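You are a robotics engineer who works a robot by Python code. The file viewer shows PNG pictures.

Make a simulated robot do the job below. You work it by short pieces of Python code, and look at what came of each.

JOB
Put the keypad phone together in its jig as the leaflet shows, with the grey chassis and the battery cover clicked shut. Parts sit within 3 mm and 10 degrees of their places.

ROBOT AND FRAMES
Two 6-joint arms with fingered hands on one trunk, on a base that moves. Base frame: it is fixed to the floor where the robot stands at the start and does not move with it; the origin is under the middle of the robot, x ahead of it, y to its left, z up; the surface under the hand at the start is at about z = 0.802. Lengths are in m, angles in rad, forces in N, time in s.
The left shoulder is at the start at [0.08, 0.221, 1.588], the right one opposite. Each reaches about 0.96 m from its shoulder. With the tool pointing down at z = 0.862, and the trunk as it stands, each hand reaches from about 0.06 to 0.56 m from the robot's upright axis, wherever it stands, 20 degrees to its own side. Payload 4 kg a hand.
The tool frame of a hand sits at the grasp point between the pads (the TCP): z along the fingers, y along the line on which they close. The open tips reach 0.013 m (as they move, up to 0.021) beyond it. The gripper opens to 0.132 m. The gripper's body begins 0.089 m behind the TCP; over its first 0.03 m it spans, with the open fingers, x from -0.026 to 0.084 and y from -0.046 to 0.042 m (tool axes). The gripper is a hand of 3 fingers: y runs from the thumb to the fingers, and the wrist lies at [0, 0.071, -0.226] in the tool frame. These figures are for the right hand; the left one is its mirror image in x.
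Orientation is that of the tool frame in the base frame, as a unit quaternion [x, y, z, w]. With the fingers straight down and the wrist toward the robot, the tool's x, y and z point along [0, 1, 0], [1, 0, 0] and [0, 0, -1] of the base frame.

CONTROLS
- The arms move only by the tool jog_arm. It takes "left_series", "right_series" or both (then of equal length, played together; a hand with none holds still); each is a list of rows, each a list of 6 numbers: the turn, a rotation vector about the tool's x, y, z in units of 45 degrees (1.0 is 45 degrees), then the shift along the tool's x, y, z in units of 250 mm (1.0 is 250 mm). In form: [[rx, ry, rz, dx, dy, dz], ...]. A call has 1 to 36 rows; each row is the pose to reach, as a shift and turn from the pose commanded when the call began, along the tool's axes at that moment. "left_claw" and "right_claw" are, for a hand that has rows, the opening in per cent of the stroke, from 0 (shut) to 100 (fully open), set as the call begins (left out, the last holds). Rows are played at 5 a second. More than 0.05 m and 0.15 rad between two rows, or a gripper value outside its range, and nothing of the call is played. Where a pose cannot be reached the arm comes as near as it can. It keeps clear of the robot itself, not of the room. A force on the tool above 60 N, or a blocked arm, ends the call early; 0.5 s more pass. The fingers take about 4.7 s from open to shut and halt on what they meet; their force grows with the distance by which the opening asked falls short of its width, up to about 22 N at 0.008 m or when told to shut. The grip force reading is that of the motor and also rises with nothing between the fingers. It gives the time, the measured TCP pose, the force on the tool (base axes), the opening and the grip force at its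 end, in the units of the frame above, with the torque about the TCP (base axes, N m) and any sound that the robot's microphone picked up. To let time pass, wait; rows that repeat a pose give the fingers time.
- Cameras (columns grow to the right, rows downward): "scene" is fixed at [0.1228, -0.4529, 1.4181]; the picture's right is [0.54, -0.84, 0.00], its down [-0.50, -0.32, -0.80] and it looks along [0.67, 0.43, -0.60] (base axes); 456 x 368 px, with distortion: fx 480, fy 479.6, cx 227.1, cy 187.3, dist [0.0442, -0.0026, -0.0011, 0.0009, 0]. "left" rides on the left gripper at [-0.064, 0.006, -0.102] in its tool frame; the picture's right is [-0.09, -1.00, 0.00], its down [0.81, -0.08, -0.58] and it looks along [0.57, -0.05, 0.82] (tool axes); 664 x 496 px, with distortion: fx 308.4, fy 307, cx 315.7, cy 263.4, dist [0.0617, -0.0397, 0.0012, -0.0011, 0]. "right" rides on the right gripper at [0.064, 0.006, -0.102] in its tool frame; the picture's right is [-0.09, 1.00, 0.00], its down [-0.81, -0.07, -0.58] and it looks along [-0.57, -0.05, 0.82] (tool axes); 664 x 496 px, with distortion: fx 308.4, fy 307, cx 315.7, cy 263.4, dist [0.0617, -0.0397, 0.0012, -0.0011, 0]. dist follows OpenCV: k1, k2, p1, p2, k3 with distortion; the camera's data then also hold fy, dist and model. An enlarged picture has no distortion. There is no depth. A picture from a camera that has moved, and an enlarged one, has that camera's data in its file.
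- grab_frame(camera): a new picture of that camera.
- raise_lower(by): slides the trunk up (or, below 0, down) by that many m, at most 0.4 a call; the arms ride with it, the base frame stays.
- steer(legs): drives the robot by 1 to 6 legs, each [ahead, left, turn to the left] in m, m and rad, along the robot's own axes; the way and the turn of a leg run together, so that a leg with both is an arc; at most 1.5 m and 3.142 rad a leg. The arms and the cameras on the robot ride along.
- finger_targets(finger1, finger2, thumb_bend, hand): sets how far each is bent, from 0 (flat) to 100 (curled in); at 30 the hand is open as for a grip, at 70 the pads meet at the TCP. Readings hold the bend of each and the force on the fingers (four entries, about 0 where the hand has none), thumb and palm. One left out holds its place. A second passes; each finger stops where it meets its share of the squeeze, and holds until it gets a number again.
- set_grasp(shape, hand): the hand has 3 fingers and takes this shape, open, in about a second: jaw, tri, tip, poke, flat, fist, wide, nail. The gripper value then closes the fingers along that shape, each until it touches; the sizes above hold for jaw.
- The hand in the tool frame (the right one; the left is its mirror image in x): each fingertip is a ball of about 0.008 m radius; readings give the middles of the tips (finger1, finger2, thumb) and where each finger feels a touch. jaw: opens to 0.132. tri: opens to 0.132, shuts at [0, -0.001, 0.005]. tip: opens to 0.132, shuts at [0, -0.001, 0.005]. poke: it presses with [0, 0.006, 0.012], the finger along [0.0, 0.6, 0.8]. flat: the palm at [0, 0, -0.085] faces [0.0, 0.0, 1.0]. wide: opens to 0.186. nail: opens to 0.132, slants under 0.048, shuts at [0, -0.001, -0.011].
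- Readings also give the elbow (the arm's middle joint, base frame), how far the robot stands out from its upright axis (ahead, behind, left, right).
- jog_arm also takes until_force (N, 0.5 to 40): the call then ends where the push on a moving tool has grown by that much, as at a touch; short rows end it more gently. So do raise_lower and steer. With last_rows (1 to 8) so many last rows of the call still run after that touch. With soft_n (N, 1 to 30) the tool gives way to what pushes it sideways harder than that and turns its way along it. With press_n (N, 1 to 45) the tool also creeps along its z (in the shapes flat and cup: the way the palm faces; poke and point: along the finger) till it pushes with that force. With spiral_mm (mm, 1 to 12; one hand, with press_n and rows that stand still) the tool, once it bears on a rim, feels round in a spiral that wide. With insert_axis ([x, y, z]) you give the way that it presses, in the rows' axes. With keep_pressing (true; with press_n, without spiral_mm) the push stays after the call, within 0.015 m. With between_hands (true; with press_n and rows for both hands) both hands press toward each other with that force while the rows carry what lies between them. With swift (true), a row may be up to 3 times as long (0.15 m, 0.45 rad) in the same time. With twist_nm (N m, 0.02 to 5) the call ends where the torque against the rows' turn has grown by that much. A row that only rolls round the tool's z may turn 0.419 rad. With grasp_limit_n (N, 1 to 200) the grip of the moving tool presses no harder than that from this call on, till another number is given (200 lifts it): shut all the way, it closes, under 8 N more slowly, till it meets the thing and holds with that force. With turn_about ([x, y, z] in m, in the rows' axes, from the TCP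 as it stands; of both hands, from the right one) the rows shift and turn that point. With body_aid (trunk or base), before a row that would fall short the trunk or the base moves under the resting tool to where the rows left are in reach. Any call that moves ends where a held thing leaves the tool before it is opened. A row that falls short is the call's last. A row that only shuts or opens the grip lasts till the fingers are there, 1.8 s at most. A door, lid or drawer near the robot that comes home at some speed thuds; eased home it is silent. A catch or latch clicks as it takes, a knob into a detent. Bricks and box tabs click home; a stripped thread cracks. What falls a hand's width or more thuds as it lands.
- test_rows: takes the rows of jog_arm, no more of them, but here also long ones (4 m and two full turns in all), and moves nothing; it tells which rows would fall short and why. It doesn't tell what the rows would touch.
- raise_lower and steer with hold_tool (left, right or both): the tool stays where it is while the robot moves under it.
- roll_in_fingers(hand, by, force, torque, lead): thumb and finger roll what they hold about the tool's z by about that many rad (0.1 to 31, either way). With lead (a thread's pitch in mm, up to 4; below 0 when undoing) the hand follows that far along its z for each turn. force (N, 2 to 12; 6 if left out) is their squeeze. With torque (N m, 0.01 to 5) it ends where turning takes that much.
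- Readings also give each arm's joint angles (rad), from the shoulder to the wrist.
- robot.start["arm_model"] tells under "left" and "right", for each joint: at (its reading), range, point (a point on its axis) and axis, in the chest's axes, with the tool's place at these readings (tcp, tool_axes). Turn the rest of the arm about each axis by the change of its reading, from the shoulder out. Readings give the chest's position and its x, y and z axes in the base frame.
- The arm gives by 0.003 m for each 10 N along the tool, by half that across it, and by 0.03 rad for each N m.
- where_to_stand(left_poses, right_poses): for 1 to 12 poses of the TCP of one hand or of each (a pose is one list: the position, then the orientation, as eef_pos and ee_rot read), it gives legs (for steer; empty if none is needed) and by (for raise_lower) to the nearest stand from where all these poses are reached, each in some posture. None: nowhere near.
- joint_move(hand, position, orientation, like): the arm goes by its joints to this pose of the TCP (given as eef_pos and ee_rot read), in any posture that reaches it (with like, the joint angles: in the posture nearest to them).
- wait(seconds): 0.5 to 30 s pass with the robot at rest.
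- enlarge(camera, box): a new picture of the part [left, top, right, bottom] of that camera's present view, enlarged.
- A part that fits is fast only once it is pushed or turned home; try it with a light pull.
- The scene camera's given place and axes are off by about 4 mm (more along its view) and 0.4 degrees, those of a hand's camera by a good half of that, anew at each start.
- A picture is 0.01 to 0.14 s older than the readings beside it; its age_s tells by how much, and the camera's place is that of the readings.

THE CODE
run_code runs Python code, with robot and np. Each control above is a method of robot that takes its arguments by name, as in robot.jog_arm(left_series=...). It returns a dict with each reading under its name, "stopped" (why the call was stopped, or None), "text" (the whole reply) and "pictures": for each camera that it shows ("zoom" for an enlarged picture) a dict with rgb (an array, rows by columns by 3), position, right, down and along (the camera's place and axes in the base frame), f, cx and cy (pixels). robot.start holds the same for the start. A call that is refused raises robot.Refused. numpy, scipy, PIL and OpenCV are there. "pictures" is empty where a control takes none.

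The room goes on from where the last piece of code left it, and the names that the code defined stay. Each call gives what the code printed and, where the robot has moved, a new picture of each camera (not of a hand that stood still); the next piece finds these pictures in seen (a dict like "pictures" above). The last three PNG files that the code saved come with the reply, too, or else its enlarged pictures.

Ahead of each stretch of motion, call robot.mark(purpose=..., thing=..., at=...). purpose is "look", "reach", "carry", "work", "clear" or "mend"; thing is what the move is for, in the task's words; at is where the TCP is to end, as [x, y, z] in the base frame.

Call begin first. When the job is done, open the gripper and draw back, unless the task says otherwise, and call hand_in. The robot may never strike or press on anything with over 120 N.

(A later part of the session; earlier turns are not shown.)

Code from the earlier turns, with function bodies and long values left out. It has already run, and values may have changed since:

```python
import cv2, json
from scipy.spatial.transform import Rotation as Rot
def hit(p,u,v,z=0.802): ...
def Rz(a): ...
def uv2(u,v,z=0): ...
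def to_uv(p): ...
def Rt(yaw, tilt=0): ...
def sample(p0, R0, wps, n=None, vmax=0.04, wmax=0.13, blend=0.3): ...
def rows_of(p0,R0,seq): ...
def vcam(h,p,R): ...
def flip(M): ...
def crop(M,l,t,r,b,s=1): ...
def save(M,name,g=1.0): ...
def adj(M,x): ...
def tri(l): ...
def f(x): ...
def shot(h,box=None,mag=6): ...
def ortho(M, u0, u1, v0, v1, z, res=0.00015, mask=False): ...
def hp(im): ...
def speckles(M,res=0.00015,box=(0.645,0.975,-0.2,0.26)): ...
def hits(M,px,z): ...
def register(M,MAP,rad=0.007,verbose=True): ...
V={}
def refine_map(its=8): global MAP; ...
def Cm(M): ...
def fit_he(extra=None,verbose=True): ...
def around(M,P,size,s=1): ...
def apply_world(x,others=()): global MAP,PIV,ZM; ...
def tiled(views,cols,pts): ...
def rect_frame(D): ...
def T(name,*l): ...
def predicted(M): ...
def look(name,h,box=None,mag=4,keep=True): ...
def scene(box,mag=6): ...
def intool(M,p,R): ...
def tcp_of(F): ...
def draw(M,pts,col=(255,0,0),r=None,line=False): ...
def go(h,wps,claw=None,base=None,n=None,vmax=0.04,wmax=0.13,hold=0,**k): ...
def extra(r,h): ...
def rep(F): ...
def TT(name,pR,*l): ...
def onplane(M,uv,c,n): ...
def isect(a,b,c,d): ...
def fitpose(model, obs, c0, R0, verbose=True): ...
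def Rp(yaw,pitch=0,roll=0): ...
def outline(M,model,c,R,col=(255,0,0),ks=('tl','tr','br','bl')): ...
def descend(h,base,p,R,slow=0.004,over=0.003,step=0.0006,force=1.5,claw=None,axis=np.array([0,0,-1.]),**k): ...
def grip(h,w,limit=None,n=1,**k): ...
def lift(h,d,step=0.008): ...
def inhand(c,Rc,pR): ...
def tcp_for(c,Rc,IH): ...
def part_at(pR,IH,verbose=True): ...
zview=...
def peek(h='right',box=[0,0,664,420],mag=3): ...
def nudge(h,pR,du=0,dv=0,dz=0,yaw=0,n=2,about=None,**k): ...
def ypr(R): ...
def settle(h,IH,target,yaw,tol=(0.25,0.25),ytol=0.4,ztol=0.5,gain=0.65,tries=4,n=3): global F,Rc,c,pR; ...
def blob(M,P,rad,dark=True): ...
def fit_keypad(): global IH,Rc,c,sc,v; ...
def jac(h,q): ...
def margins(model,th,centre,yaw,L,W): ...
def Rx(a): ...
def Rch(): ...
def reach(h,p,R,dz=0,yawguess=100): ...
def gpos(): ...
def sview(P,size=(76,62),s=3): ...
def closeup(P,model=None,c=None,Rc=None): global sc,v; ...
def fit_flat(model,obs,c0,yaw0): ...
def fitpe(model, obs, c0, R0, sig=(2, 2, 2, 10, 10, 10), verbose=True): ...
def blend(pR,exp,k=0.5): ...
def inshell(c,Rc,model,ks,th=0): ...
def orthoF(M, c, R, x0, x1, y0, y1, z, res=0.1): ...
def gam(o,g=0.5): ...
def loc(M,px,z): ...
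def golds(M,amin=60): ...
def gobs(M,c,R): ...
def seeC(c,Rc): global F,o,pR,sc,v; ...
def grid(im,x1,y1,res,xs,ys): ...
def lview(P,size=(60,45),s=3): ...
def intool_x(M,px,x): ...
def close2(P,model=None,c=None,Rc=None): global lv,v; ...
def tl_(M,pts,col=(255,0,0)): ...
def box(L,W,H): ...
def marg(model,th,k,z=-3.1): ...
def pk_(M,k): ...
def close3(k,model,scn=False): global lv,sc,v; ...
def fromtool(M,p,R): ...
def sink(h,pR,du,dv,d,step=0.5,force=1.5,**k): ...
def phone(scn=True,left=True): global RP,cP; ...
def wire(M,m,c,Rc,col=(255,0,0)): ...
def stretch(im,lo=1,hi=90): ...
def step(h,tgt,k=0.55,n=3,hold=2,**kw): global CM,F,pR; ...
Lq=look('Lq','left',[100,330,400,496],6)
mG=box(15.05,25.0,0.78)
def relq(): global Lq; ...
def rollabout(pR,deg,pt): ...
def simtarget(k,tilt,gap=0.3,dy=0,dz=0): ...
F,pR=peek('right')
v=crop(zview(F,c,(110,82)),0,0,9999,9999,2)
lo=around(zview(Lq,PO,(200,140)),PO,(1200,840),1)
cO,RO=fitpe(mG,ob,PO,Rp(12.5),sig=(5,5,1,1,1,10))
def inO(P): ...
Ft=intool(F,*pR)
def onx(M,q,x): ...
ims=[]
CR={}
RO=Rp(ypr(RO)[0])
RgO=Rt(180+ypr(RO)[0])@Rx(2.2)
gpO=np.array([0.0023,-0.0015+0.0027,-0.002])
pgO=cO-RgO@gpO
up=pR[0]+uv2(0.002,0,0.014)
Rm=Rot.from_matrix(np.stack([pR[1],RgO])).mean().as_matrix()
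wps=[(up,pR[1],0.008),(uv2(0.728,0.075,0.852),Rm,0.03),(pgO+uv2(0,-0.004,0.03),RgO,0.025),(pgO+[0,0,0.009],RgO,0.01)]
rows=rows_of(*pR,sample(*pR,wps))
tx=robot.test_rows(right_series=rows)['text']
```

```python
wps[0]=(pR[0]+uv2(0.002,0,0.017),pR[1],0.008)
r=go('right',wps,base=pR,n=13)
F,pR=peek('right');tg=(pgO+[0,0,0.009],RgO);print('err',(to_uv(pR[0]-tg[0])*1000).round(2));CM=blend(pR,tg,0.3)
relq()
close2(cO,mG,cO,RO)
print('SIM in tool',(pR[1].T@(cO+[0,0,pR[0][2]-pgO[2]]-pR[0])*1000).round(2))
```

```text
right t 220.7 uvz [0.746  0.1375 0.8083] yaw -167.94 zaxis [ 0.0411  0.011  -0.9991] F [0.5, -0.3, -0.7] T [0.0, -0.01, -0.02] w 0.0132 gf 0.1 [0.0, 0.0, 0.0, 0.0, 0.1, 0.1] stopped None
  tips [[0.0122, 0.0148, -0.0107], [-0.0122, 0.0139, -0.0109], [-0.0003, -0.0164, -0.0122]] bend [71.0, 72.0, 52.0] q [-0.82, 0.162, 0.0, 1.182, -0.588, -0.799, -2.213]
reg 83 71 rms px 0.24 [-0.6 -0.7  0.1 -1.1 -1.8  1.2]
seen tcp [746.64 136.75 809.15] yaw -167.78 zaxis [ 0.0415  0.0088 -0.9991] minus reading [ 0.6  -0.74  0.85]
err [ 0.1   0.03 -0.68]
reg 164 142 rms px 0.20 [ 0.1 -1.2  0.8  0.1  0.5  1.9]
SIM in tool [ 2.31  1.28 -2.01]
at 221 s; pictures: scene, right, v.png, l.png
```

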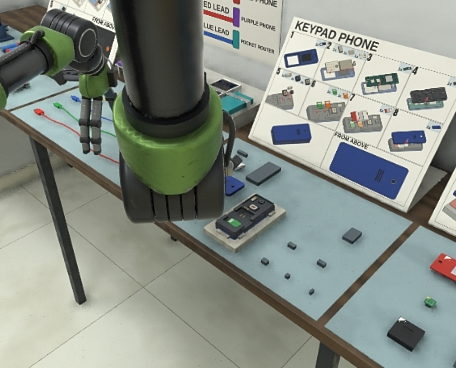

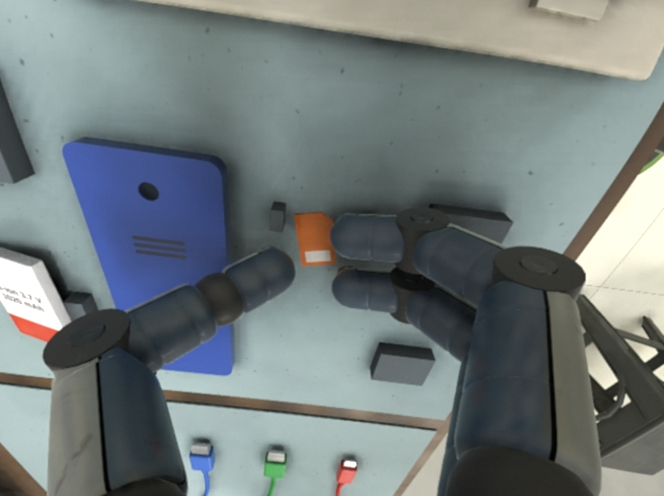

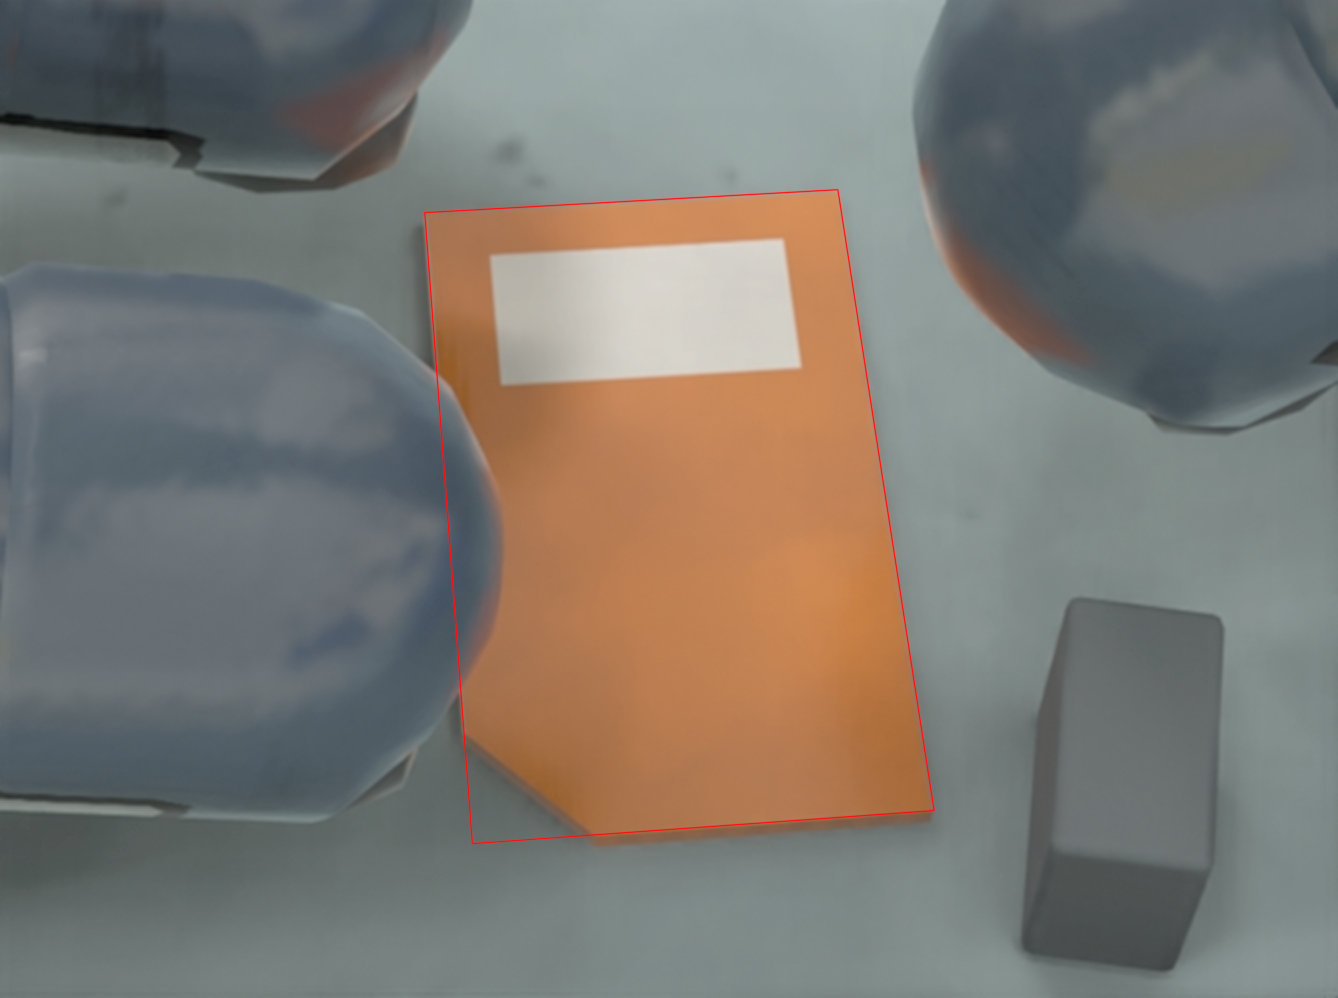

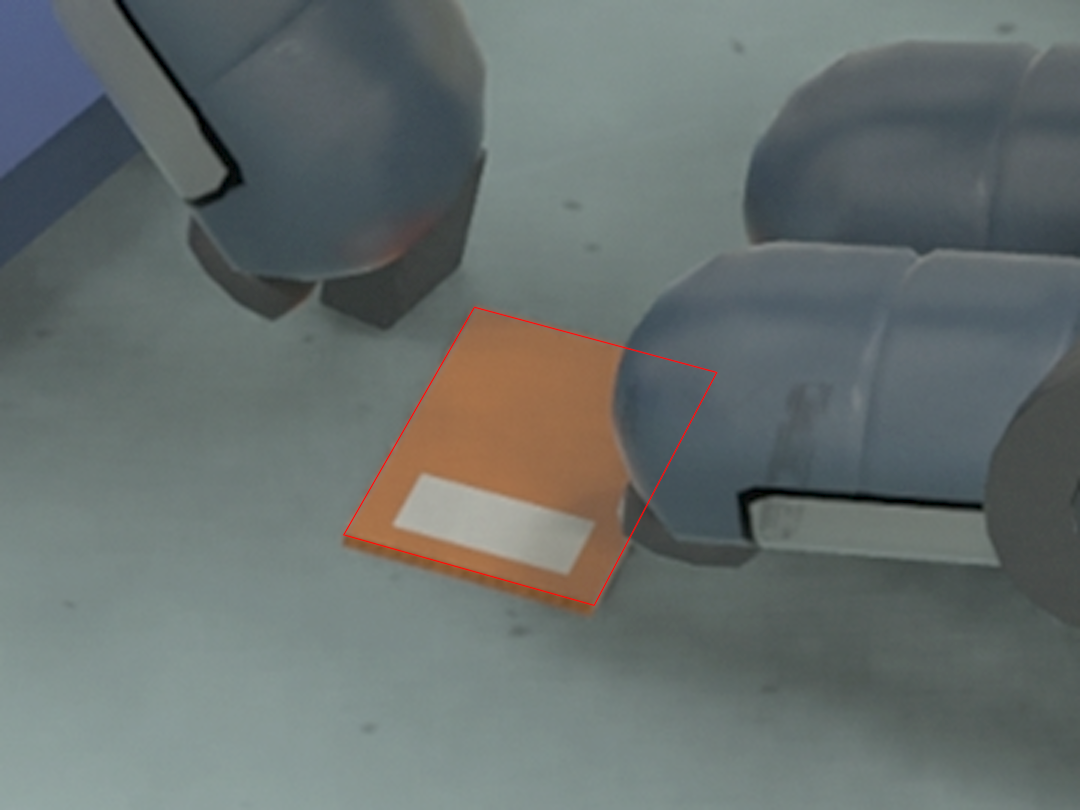

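```python
r=descend('right',CM,pgO,RgO,slow=0.003,over=0.002,step=0.0006,force=2.5,claw=0.016)
F,pR=peek('right')
close2(cO+RO@np.array([-0.006,0,0]),mG,cO,RO)
lk=lview(cO+RO@np.array([-0.017,0.005,0.004]),(90,55),2.5);save(outline(lk,mG,cO,RO),'l.png',0.7)
print('SIM in tool',(pR[1].T@(cO-pR[0])*1000).round(2))
```

```text
right t 222.9 uvz [0.7468 0.1358 0.8028] yaw -167.37 zaxis [ 0.0405  0.0067 -0.9992] F [-0.3, 0.3, 0.2] T [0.0, -0.01, -0.03] w 0.0157 gf 0.1 [0.0, 0.3, 0.1, 0.0, 0.1, 0.0] stopped stopped in row 9 (right hand): the force on the tool changed by as much as was asked; the commanded pose now lies on the row's line, as far along as the tool got
  tips [[0.0128, 0.0156, -0.0099], [-0.0122, 0.0159, -0.0112], [0.0003, -0.0163, -0.0118]] bend [71.0, 71.0, 51.0] q [-0.817, 0.168, 0.0, 1.159, -0.59, -0.78, -2.215]
  ! stopped in row 9 (right hand): the force on the tool changed by as much as was asked; the commanded pose now lies on the row's line, as far along as the tool got
reg 82 69 rms px 0.25 [-1.6 -1.2 -0.4 -0.6 -0.6  1.8]
seen tcp [747.2  136.18 803.85] yaw -167.33 zaxis [ 0.0387  0.0079 -0.9992] minus reading [0.44 0.39 1.05]
SIM in tool [1.62 1.84 1.  ]
at 223 s; pictures: scene, right, v.png, l.png
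```

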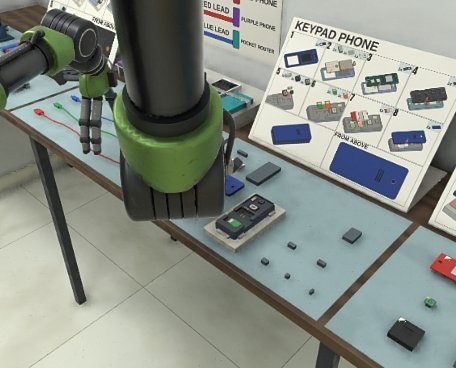

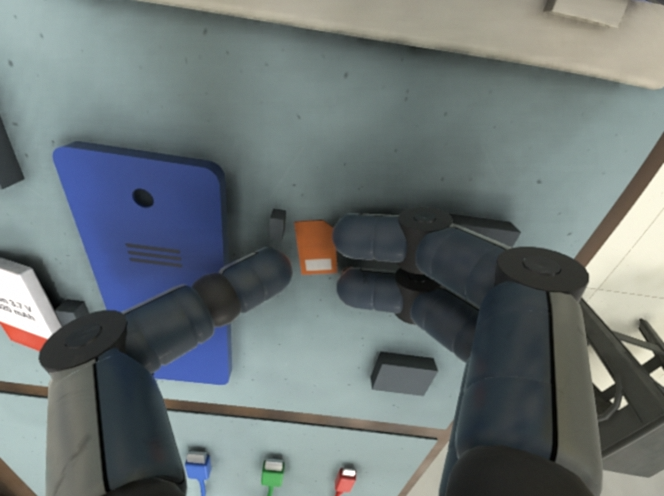

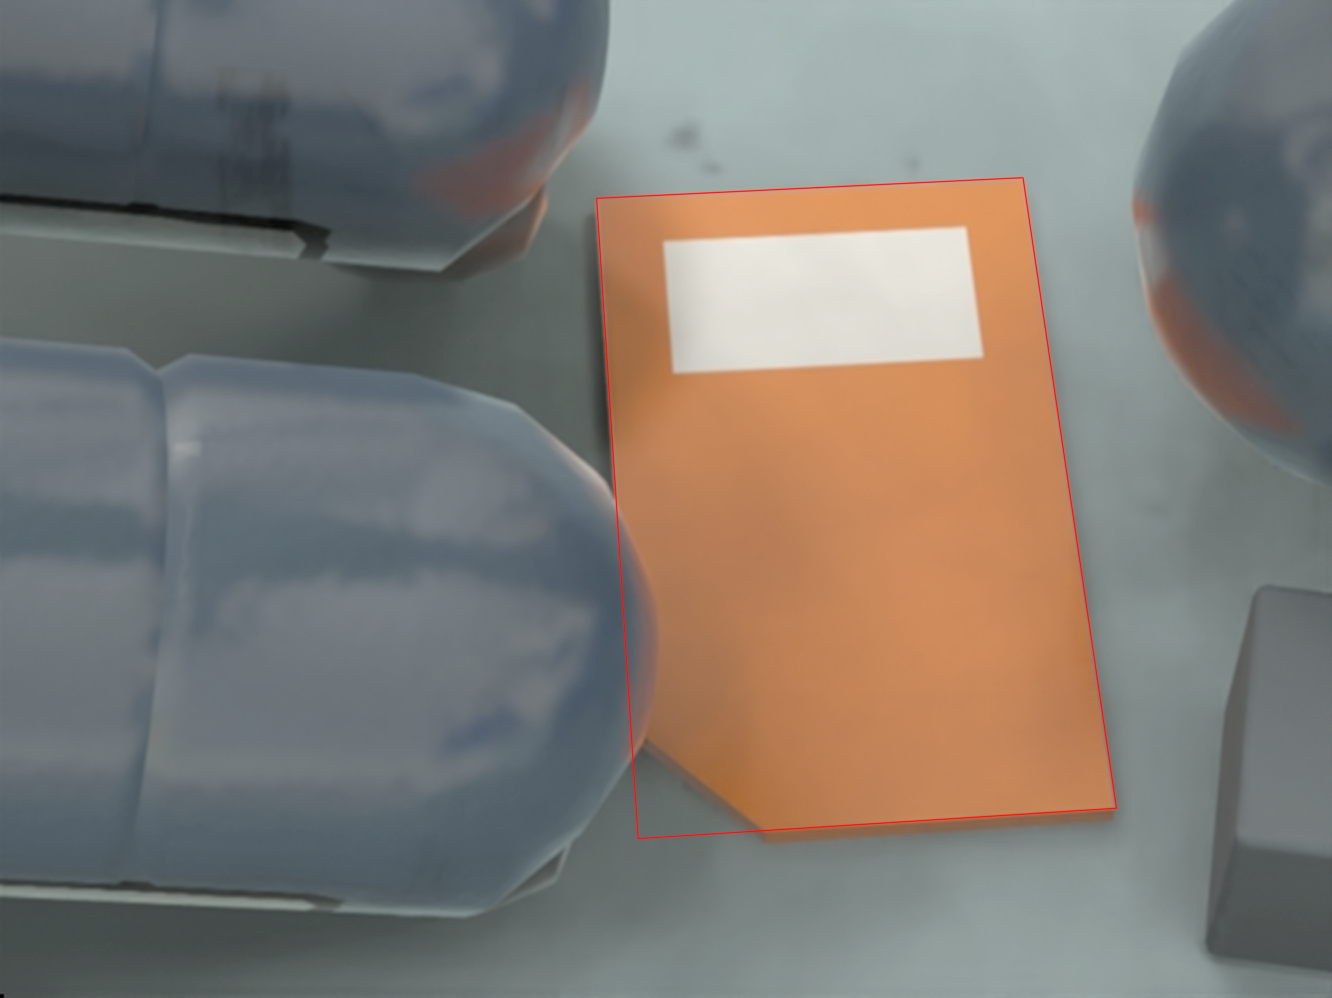

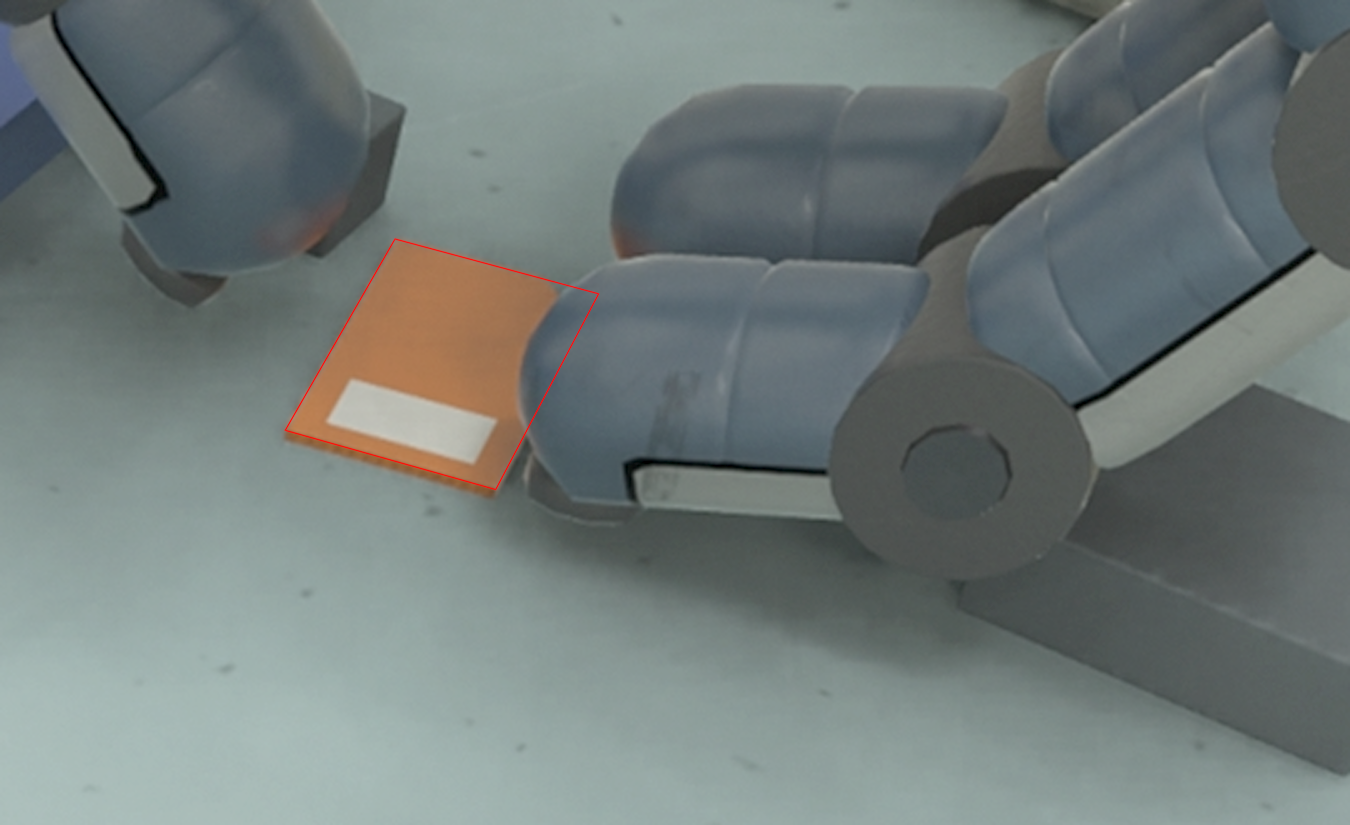

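```python
Pc=pR[0]+uv2(0.0,0.02,0.02)
lk=around(zview(Lq,Pc,(260,190),mag=4),Pc,(1040,760),1.3);save(lk,'l.png',0.7)
save(crop(F,0,0,9999,9999,0.7),'v.png',0.7);Fs=crop(F,0,0,9999,9999,0.7)
for q in [(650,640),(815,720),(577,718)]: print(inO(hit(lo,*q,z=0.8098)),(to_uv(hit(lo,*q,z=0.8098))*1000).round(1))
```

```text
[-26.4  64.1   7. ] [706.1 191.1 809.8]
[-53.3  70.4   7. ] [678.5 191.4 809.8]
[-21.5  85.5   7. ] [706.2 213.  809.8]
at 223 s; pictures: l.png, v.png
```

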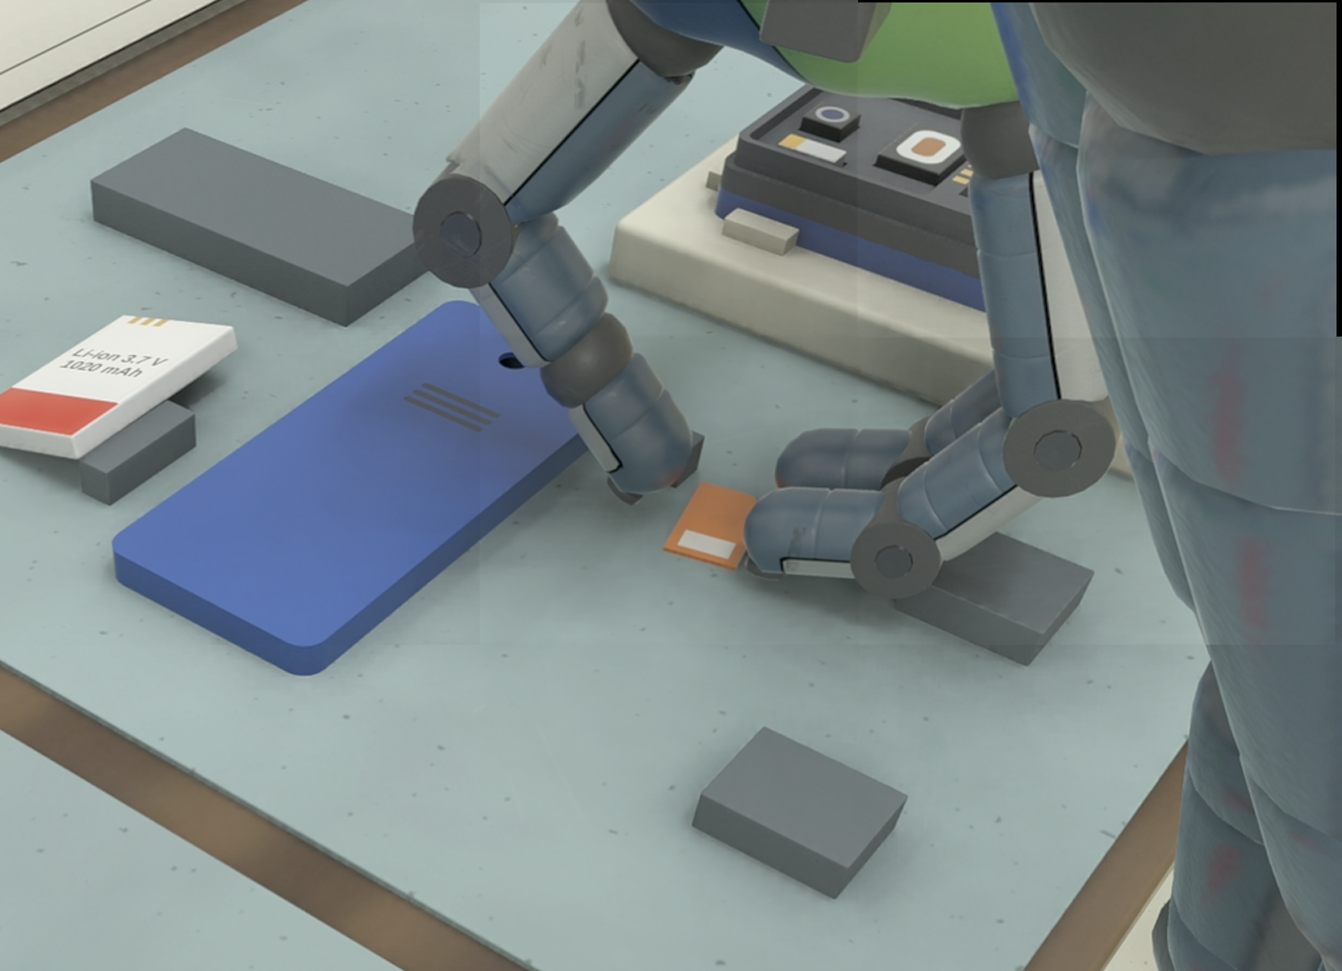

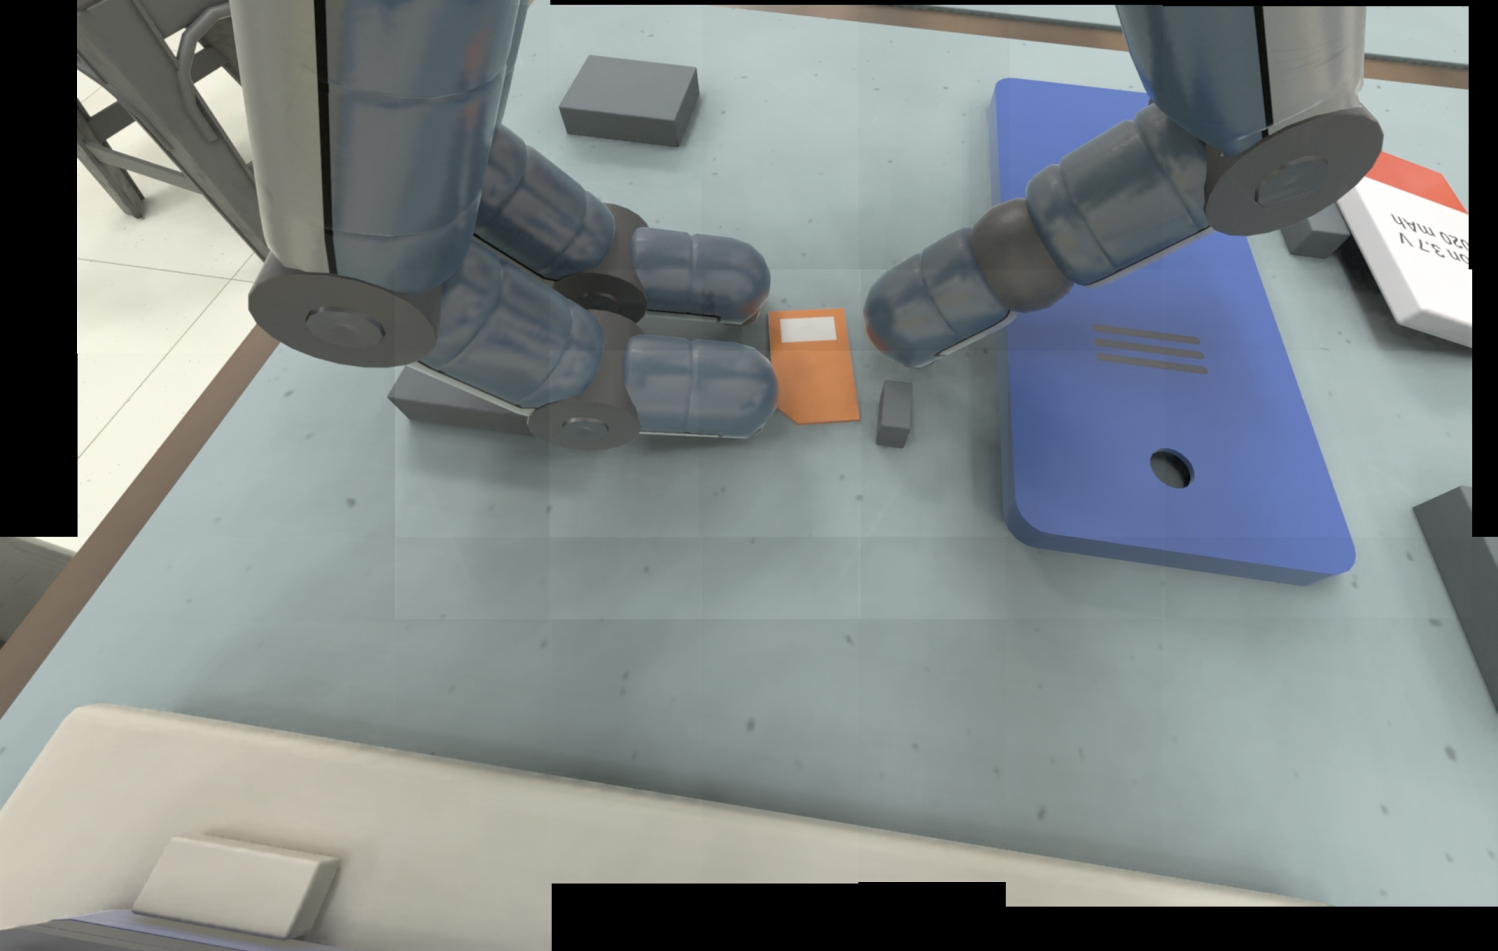

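```python
Rq=Rt(90+ypr(RO)[0])@Rx(-4);Nn=np.array([0.0003,-0.0143,-0.0008])
pq=cO+RO@np.array([-0.0003,-0.0165,-0.00078])-Rq@Nn
pend=pq+RO@np.array([0,0.036,0])
robot.mark(purpose='work',thing='orange SIM card (slide it clear of the foam blocks)',at=list(map(float,pend)))
print(to_uv(pq)*1000,reach('right',pq,Rq,0,100))
wps=[(pR[0]+[0,0,0.012],Rz(-6)@pR[1],0.008),(pq+[0,0,0.016],Rz(4)@Rq,0.02),(pq+[0,0,0.005],Rq,0.006)]
S_=sample(*pR,wps)
for p_,R_ in S_: print(inO(p_+R_@Nn),ypr(R_)[0].round(0))
rows=rows_of(*pR,S_);print(len(rows));print(robot.test_rows(right_series=rows)['text'])
```

```text
[746.2673 132.0729 802.1995] (array([-0.81,  0.52,  0.65, -0.5 , -1.56, -0.86]), np.float64(0.0))
[16.   1.   4.9] -79.0
[16.   0.4  9.7] -81.0
[15.8 -1.1 13.9] -86.0
[15.2 -3.  14.6] -93.0
[14.5 -5.  14.6] -100.0
[13.5 -6.9 14.7] -107.0
[12.4 -8.6 14.7] -114.0
[ 11.1 -10.3  14.8] -121.0
[  9.6 -11.8  14.9] -128.0
[  8.  -13.1  14.9] -135.0
[  6.3 -14.2  15. ] -142.0
[  4.5 -15.2  15.1] -149.0
[  2.7 -15.9  15.1] -156.0
[  1.1 -16.4  14. ] -162.0
[  0.2 -16.5   9.9] -165.0
[ -0.1 -16.5   6.1] -167.0
[ -0.3 -16.5   4.2] -167.0
17
every row is in reach
right fingertips at the last pose, as now bent (base frame): [[0.745, 0.012, 0.817], [0.769, 0.013, 0.818], [0.759, -0.021, 0.817]]
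at 223 s; pictures: scene
```

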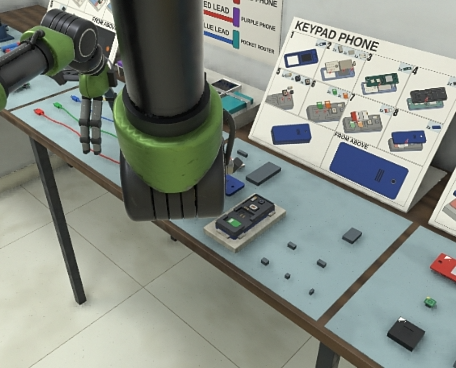

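```python
r=go('right',wps,base=pR)
F,pR=peek('right');tg=(pq+[0,0,0.005],Rq);print('err',(to_uv(pR[0]-tg[0])*1000).round(2));CM=blend(pR,tg,0.3)
close2(cO+RO@np.array([0,-0.006,0]),mG,cO,RO)
print('nail in SIM frame',inO(pR[0]+pR[1]@Nn))
```

```text
right t 226.8 uvz [0.7476 0.1313 0.8051] yaw 102.50 zaxis [-0.0126  0.0627 -0.998 ] F [-0.1, -0.4, -0.8] T [-0.03, 0.0, 0.02] w 0.0157 gf 0.0 [0.0, 0.1, 0.1, 0.1, 0.0, 0.0] stopped None
  tips [[0.0128, 0.0156, -0.0099], [-0.0122, 0.0159, -0.0112], [0.0003, -0.0163, -0.0118]] bend [71.0, 71.0, 51.0] q [-0.812, 0.496, 0.0, 0.698, -0.506, -1.587, -0.86]
reg 67 56 rms px 0.27 [-0.3 -0.6  0.  -1.   0.1  1.5]
seen tcp [747.18 130.79 805.75] yaw 102.63 zaxis [-0.0117  0.0654 -0.9978] minus reading [-0.39 -0.47  0.65]
err [ 0.91 -1.28 -1.45]
nail in SIM frame [  0.3 -18.    2.8]
at 227 s; pictures: scene, right, v.png, l.png
```

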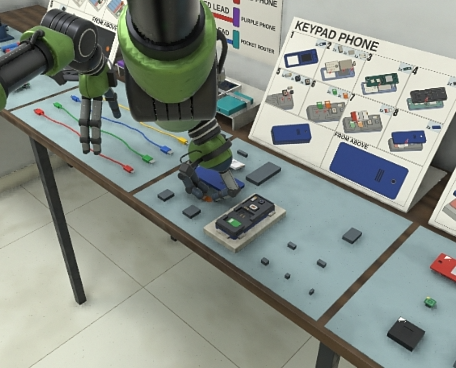

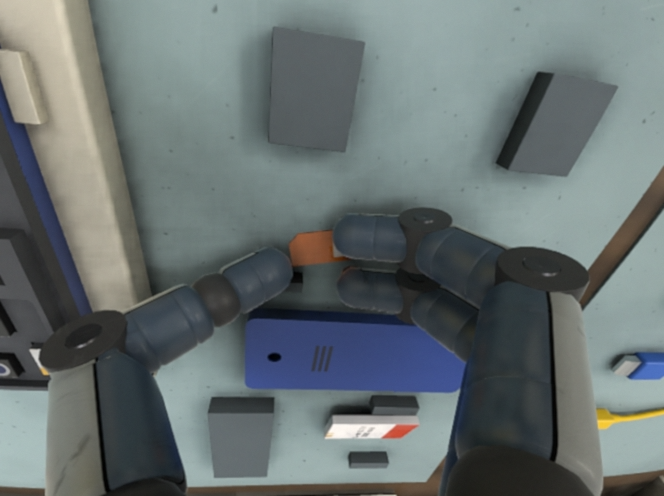

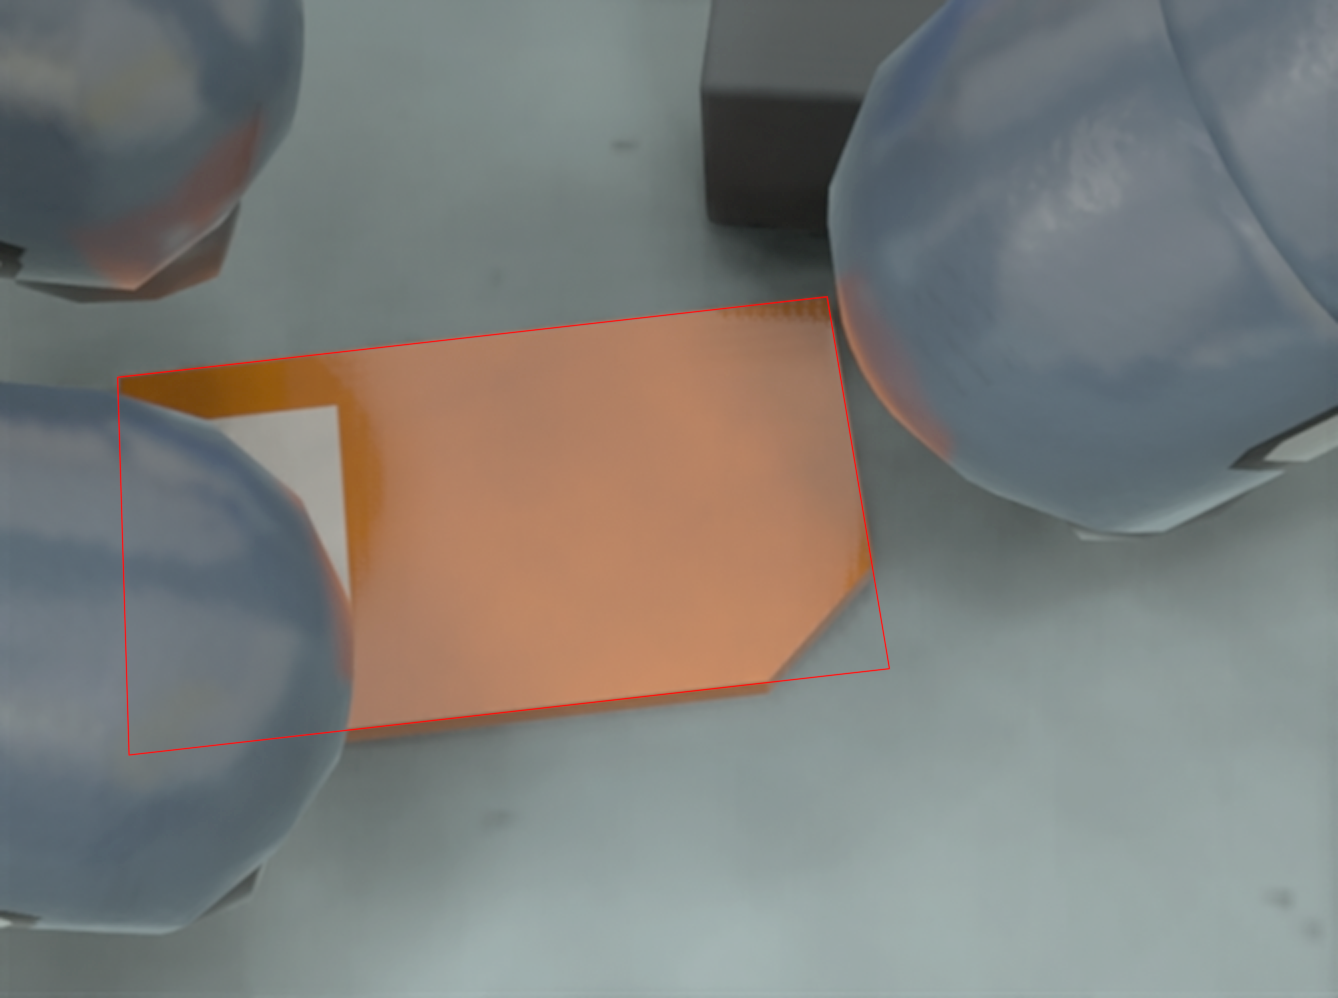

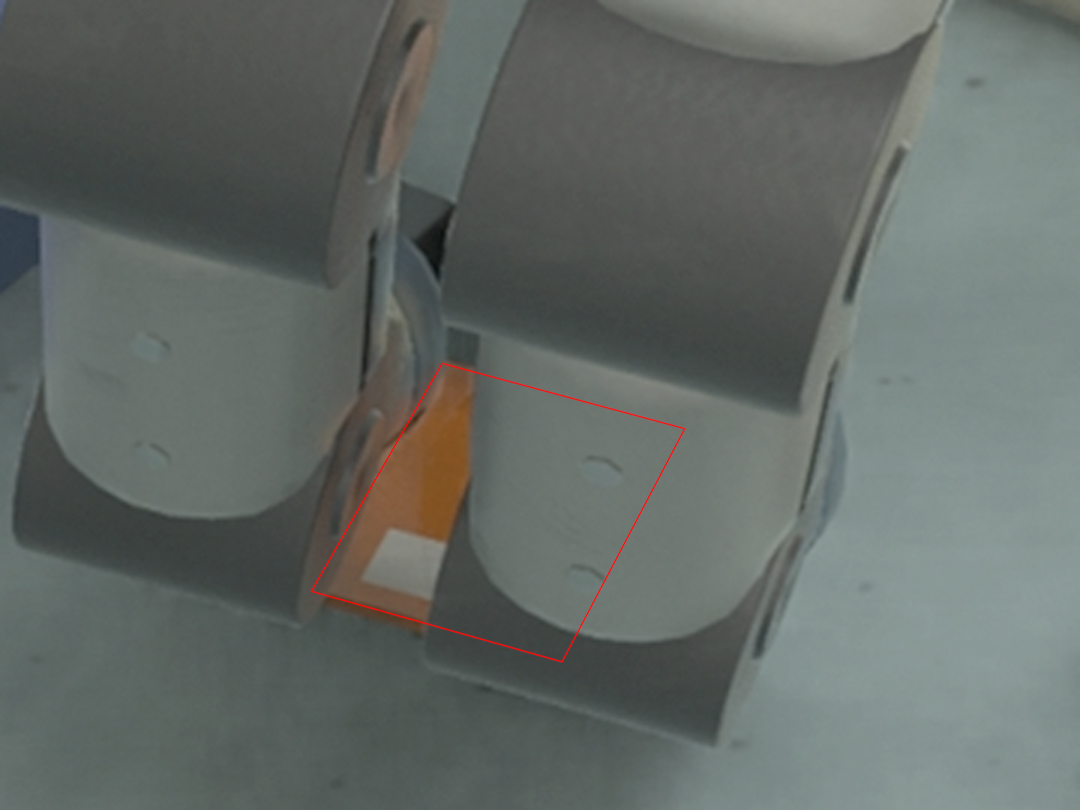

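```python
Fc7=zview(F,uv2(0.85,0.17,0.81),(260,190),mag=6)
r=sink('right',pR,-0.5,1.5,5.0,step=0.6,force=1.3)
F,pR=peek('right');n0=inO(pR[0]+pR[1]@Nn);print('nail in SIM frame',n0)
if n0[2]<-0.45 and n0[1]<-13 and abs(n0[0])<2:
    d=RO@np.array([-n0[0]*0.5,19.5-n0[1],0])/1000
    r=go('right',[(pR[0]+d,pR[1],0.004)],base=pR,press_n=1.5)
    F,pR=peek('right');print('nail in SIM frame',inO(pR[0]+pR[1]@Nn))
    cO2=cO+RO@np.array([0,0.032,0]);close2(cO2,mG,cO2,RO)
else: close2(cO,mG,cO,RO)
```

```text
right t 229.0 uvz [0.7469 0.1334 0.8019] yaw 102.50 zaxis [-0.0106  0.0631 -0.9979] F [0.2, 0.1, 0.9] T [0.0, 0.0, -0.01] w 0.0158 gf 0.0 [0.0, 0.0, 0.0, 0.1, 1.1, 0.0] stopped None
  tips [[0.0128, 0.0156, -0.0099], [-0.0122, 0.0159, -0.0112], [0.0003, -0.0163, -0.0118]] bend [71.0, 71.0, 51.0] q [-0.815, 0.508, 0.0, 0.663, -0.504, -1.569, -0.848]
  ! right_touch: [-, -, [0.0001, -0.0147, -0.0024]]
reg 60 48 rms px 0.28 [-0.8 -0.6  1.1 -1.3  0.6  0.7]
seen tcp [746.16 132.53 802.3 ] yaw 102.65 zaxis [-0.0116  0.0654 -0.9978] minus reading [-0.72 -0.84  0.4 ]
nail in SIM frame [ -0.3 -16.   -0.6]
right t 232.3 uvz [0.7398 0.1682 0.8016] yaw 102.50 zaxis [-0.0106  0.0631 -0.9979] F [-0.3, -0.6, 2.6] T [-0.05, 0.02, -0.03] w 0.0161 gf 0.0 [0.1, 0.0, 0.1, 0.1, 3.0, 0.0] stopped None
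  tips [[0.0128, 0.0156, -0.0099], [-0.0122, 0.0159, -0.0112], [0.0003, -0.0163, -0.0118]] bend [71.0, 71.0, 50.0] q [-0.869, 0.674, 0.0, 0.361, -0.485, -1.471, -0.74]
  ! right_touch: [-, -, [0.0012, -0.0151, -0.0022]]
reg 60 49 rms px 0.30 [-1.5 -1.2  0.9  0.8  0.1  0.9]
seen tcp [739.   167.89 802.77] yaw 102.66 zaxis [-0.0108  0.0652 -0.9978] minus reading [-0.81 -0.28  1.17]
nail in SIM frame [ 0.4 20.  -0.2]
at 233 s; pictures: scene, right, v.png, l.png
```

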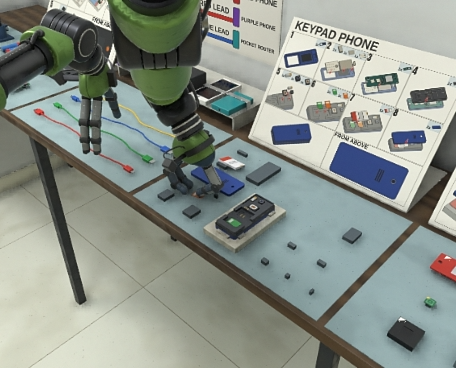

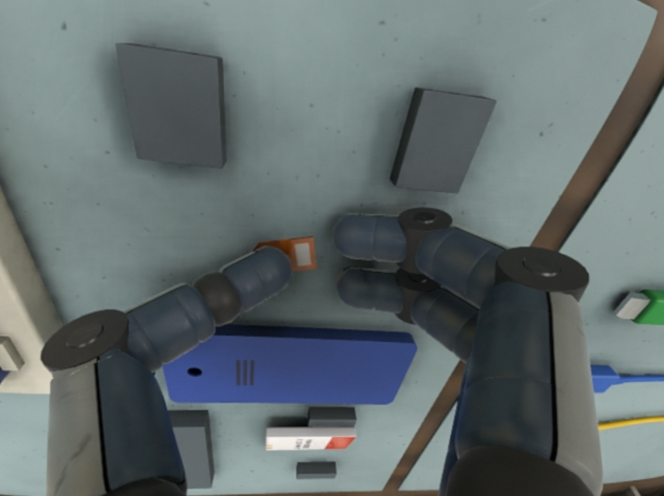

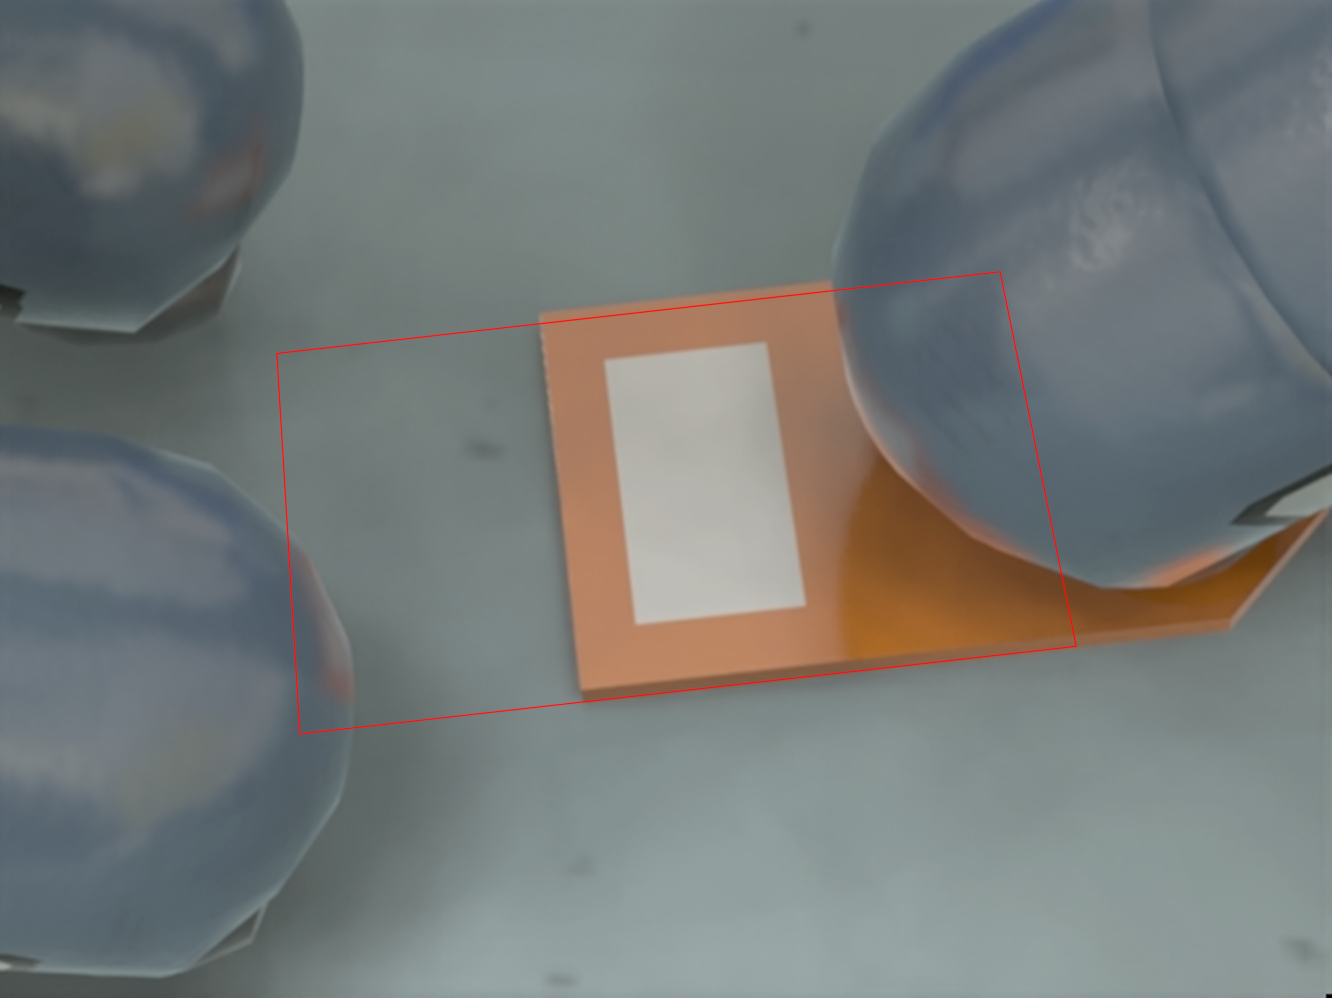

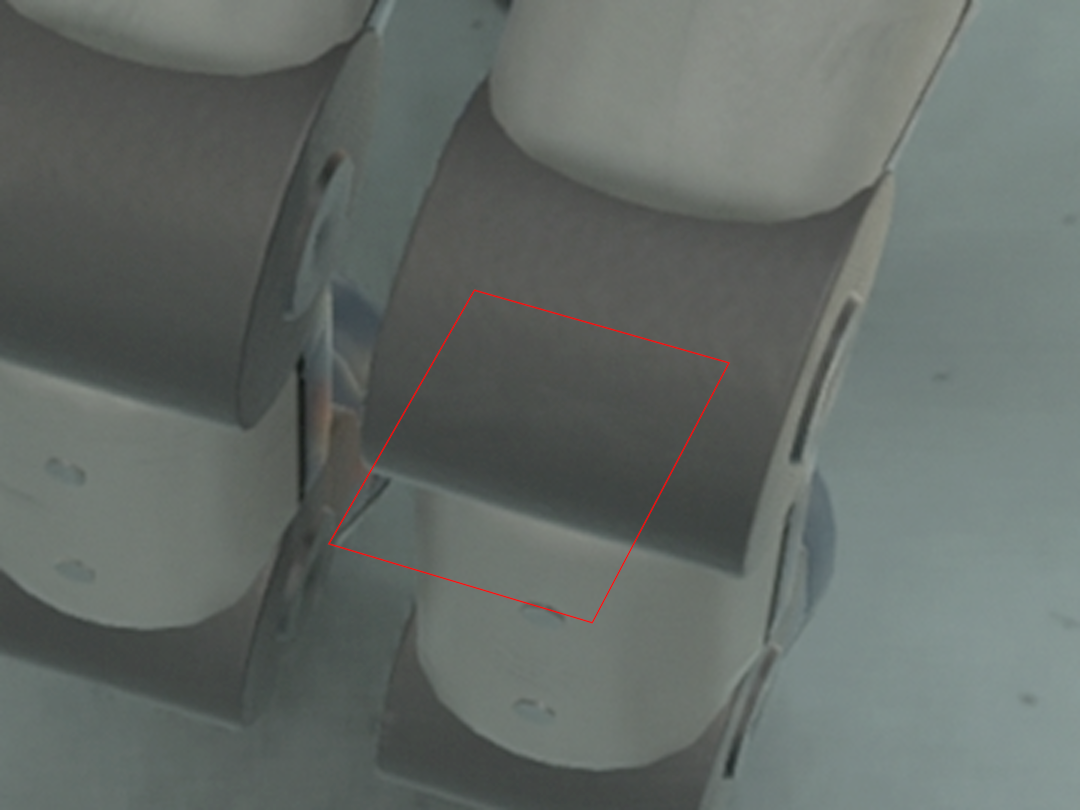

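```python
cO1,RO1=fitpe(mG,[('tl',v,(539,314)),('bl',v,(581,691)),('c1',v,(1230,618)),('wtl',v,(604,359)),('wtr',v,(766,342)),('wbr',v,(805,605)),('wbl',v,(636,624))],cO+RO@np.array([0,0.023,0]),RO,sig=(5,5,0.1,0.3,0.3,10));print(inO(cO1))
d=uv2(-0.001,0.011,0)
print(robot.test_rows(right_series=rows_of(*pR,[(pR[0]+d,pR[1])]))['text'])
r=go('right',[(pR[0]+d,pR[1],0.002)],base=pR,press_n=2.0)
F,pR=peek('right');print('nail in SIM frame',inO(pR[0]+pR[1]@Nn))
close2(cO2,mG,cO1,RO1)
```

```text
fit [741.17 156.6  802.76] ypr [12.34  0.07  0.03] rms 0.8 max 1.4
[ 0.3 22.9 -0. ]
right hand would fall short: row 1 (row 1: the arm is stretched; short by 0.006 m and 0.0 rad; the last pose is in reach with the trunk moved by -0.1 m; with body_aid the robot looks for a place from which the rows are in reach)
right fingertips at the last pose, as now bent (base frame): [[0.745, 0.061, 0.813], [0.769, 0.061, 0.814], [0.758, 0.028, 0.812]]
right t 234.8 uvz [0.738  0.1752 0.802 ] yaw 102.50 zaxis [-0.0106  0.0631 -0.9979] F [0.8, 0.3, 2.4] T [-0.01, 0.02, 0.02] w 0.0161 gf 0.1 [0.1, 0.0, 0.1, 0.1, 2.3, 0.0] stopped None
  tips [[0.0128, 0.0156, -0.0099], [-0.0122, 0.0159, -0.0112], [0.0003, -0.0163, -0.0118]] bend [71.0, 71.0, 50.0] q [-0.876, 0.735, 0.0, 0.243, -0.485, -1.424, -0.707]
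  ! right_touch: [-, -, [0.0019, -0.0162, -0.001]]
  ! right hand out of reach, approached as far as the arm can: row 5 (row 5: the arm is stretched; short by 0.001 m and 0.0 rad)
reg 63 51 rms px 0.26 [-0.1 -1.4  0.2  0.1 -1.4  1.3]
seen tcp [737.87 172.85 803.32] yaw 102.64 zaxis [-0.0111  0.0648 -0.9978] minus reading [-0.17 -2.31  1.32]
nail in SIM frame [ 0.4 25.1  0.4]
at 235 s; pictures: scene, right, v.png, l.png
```

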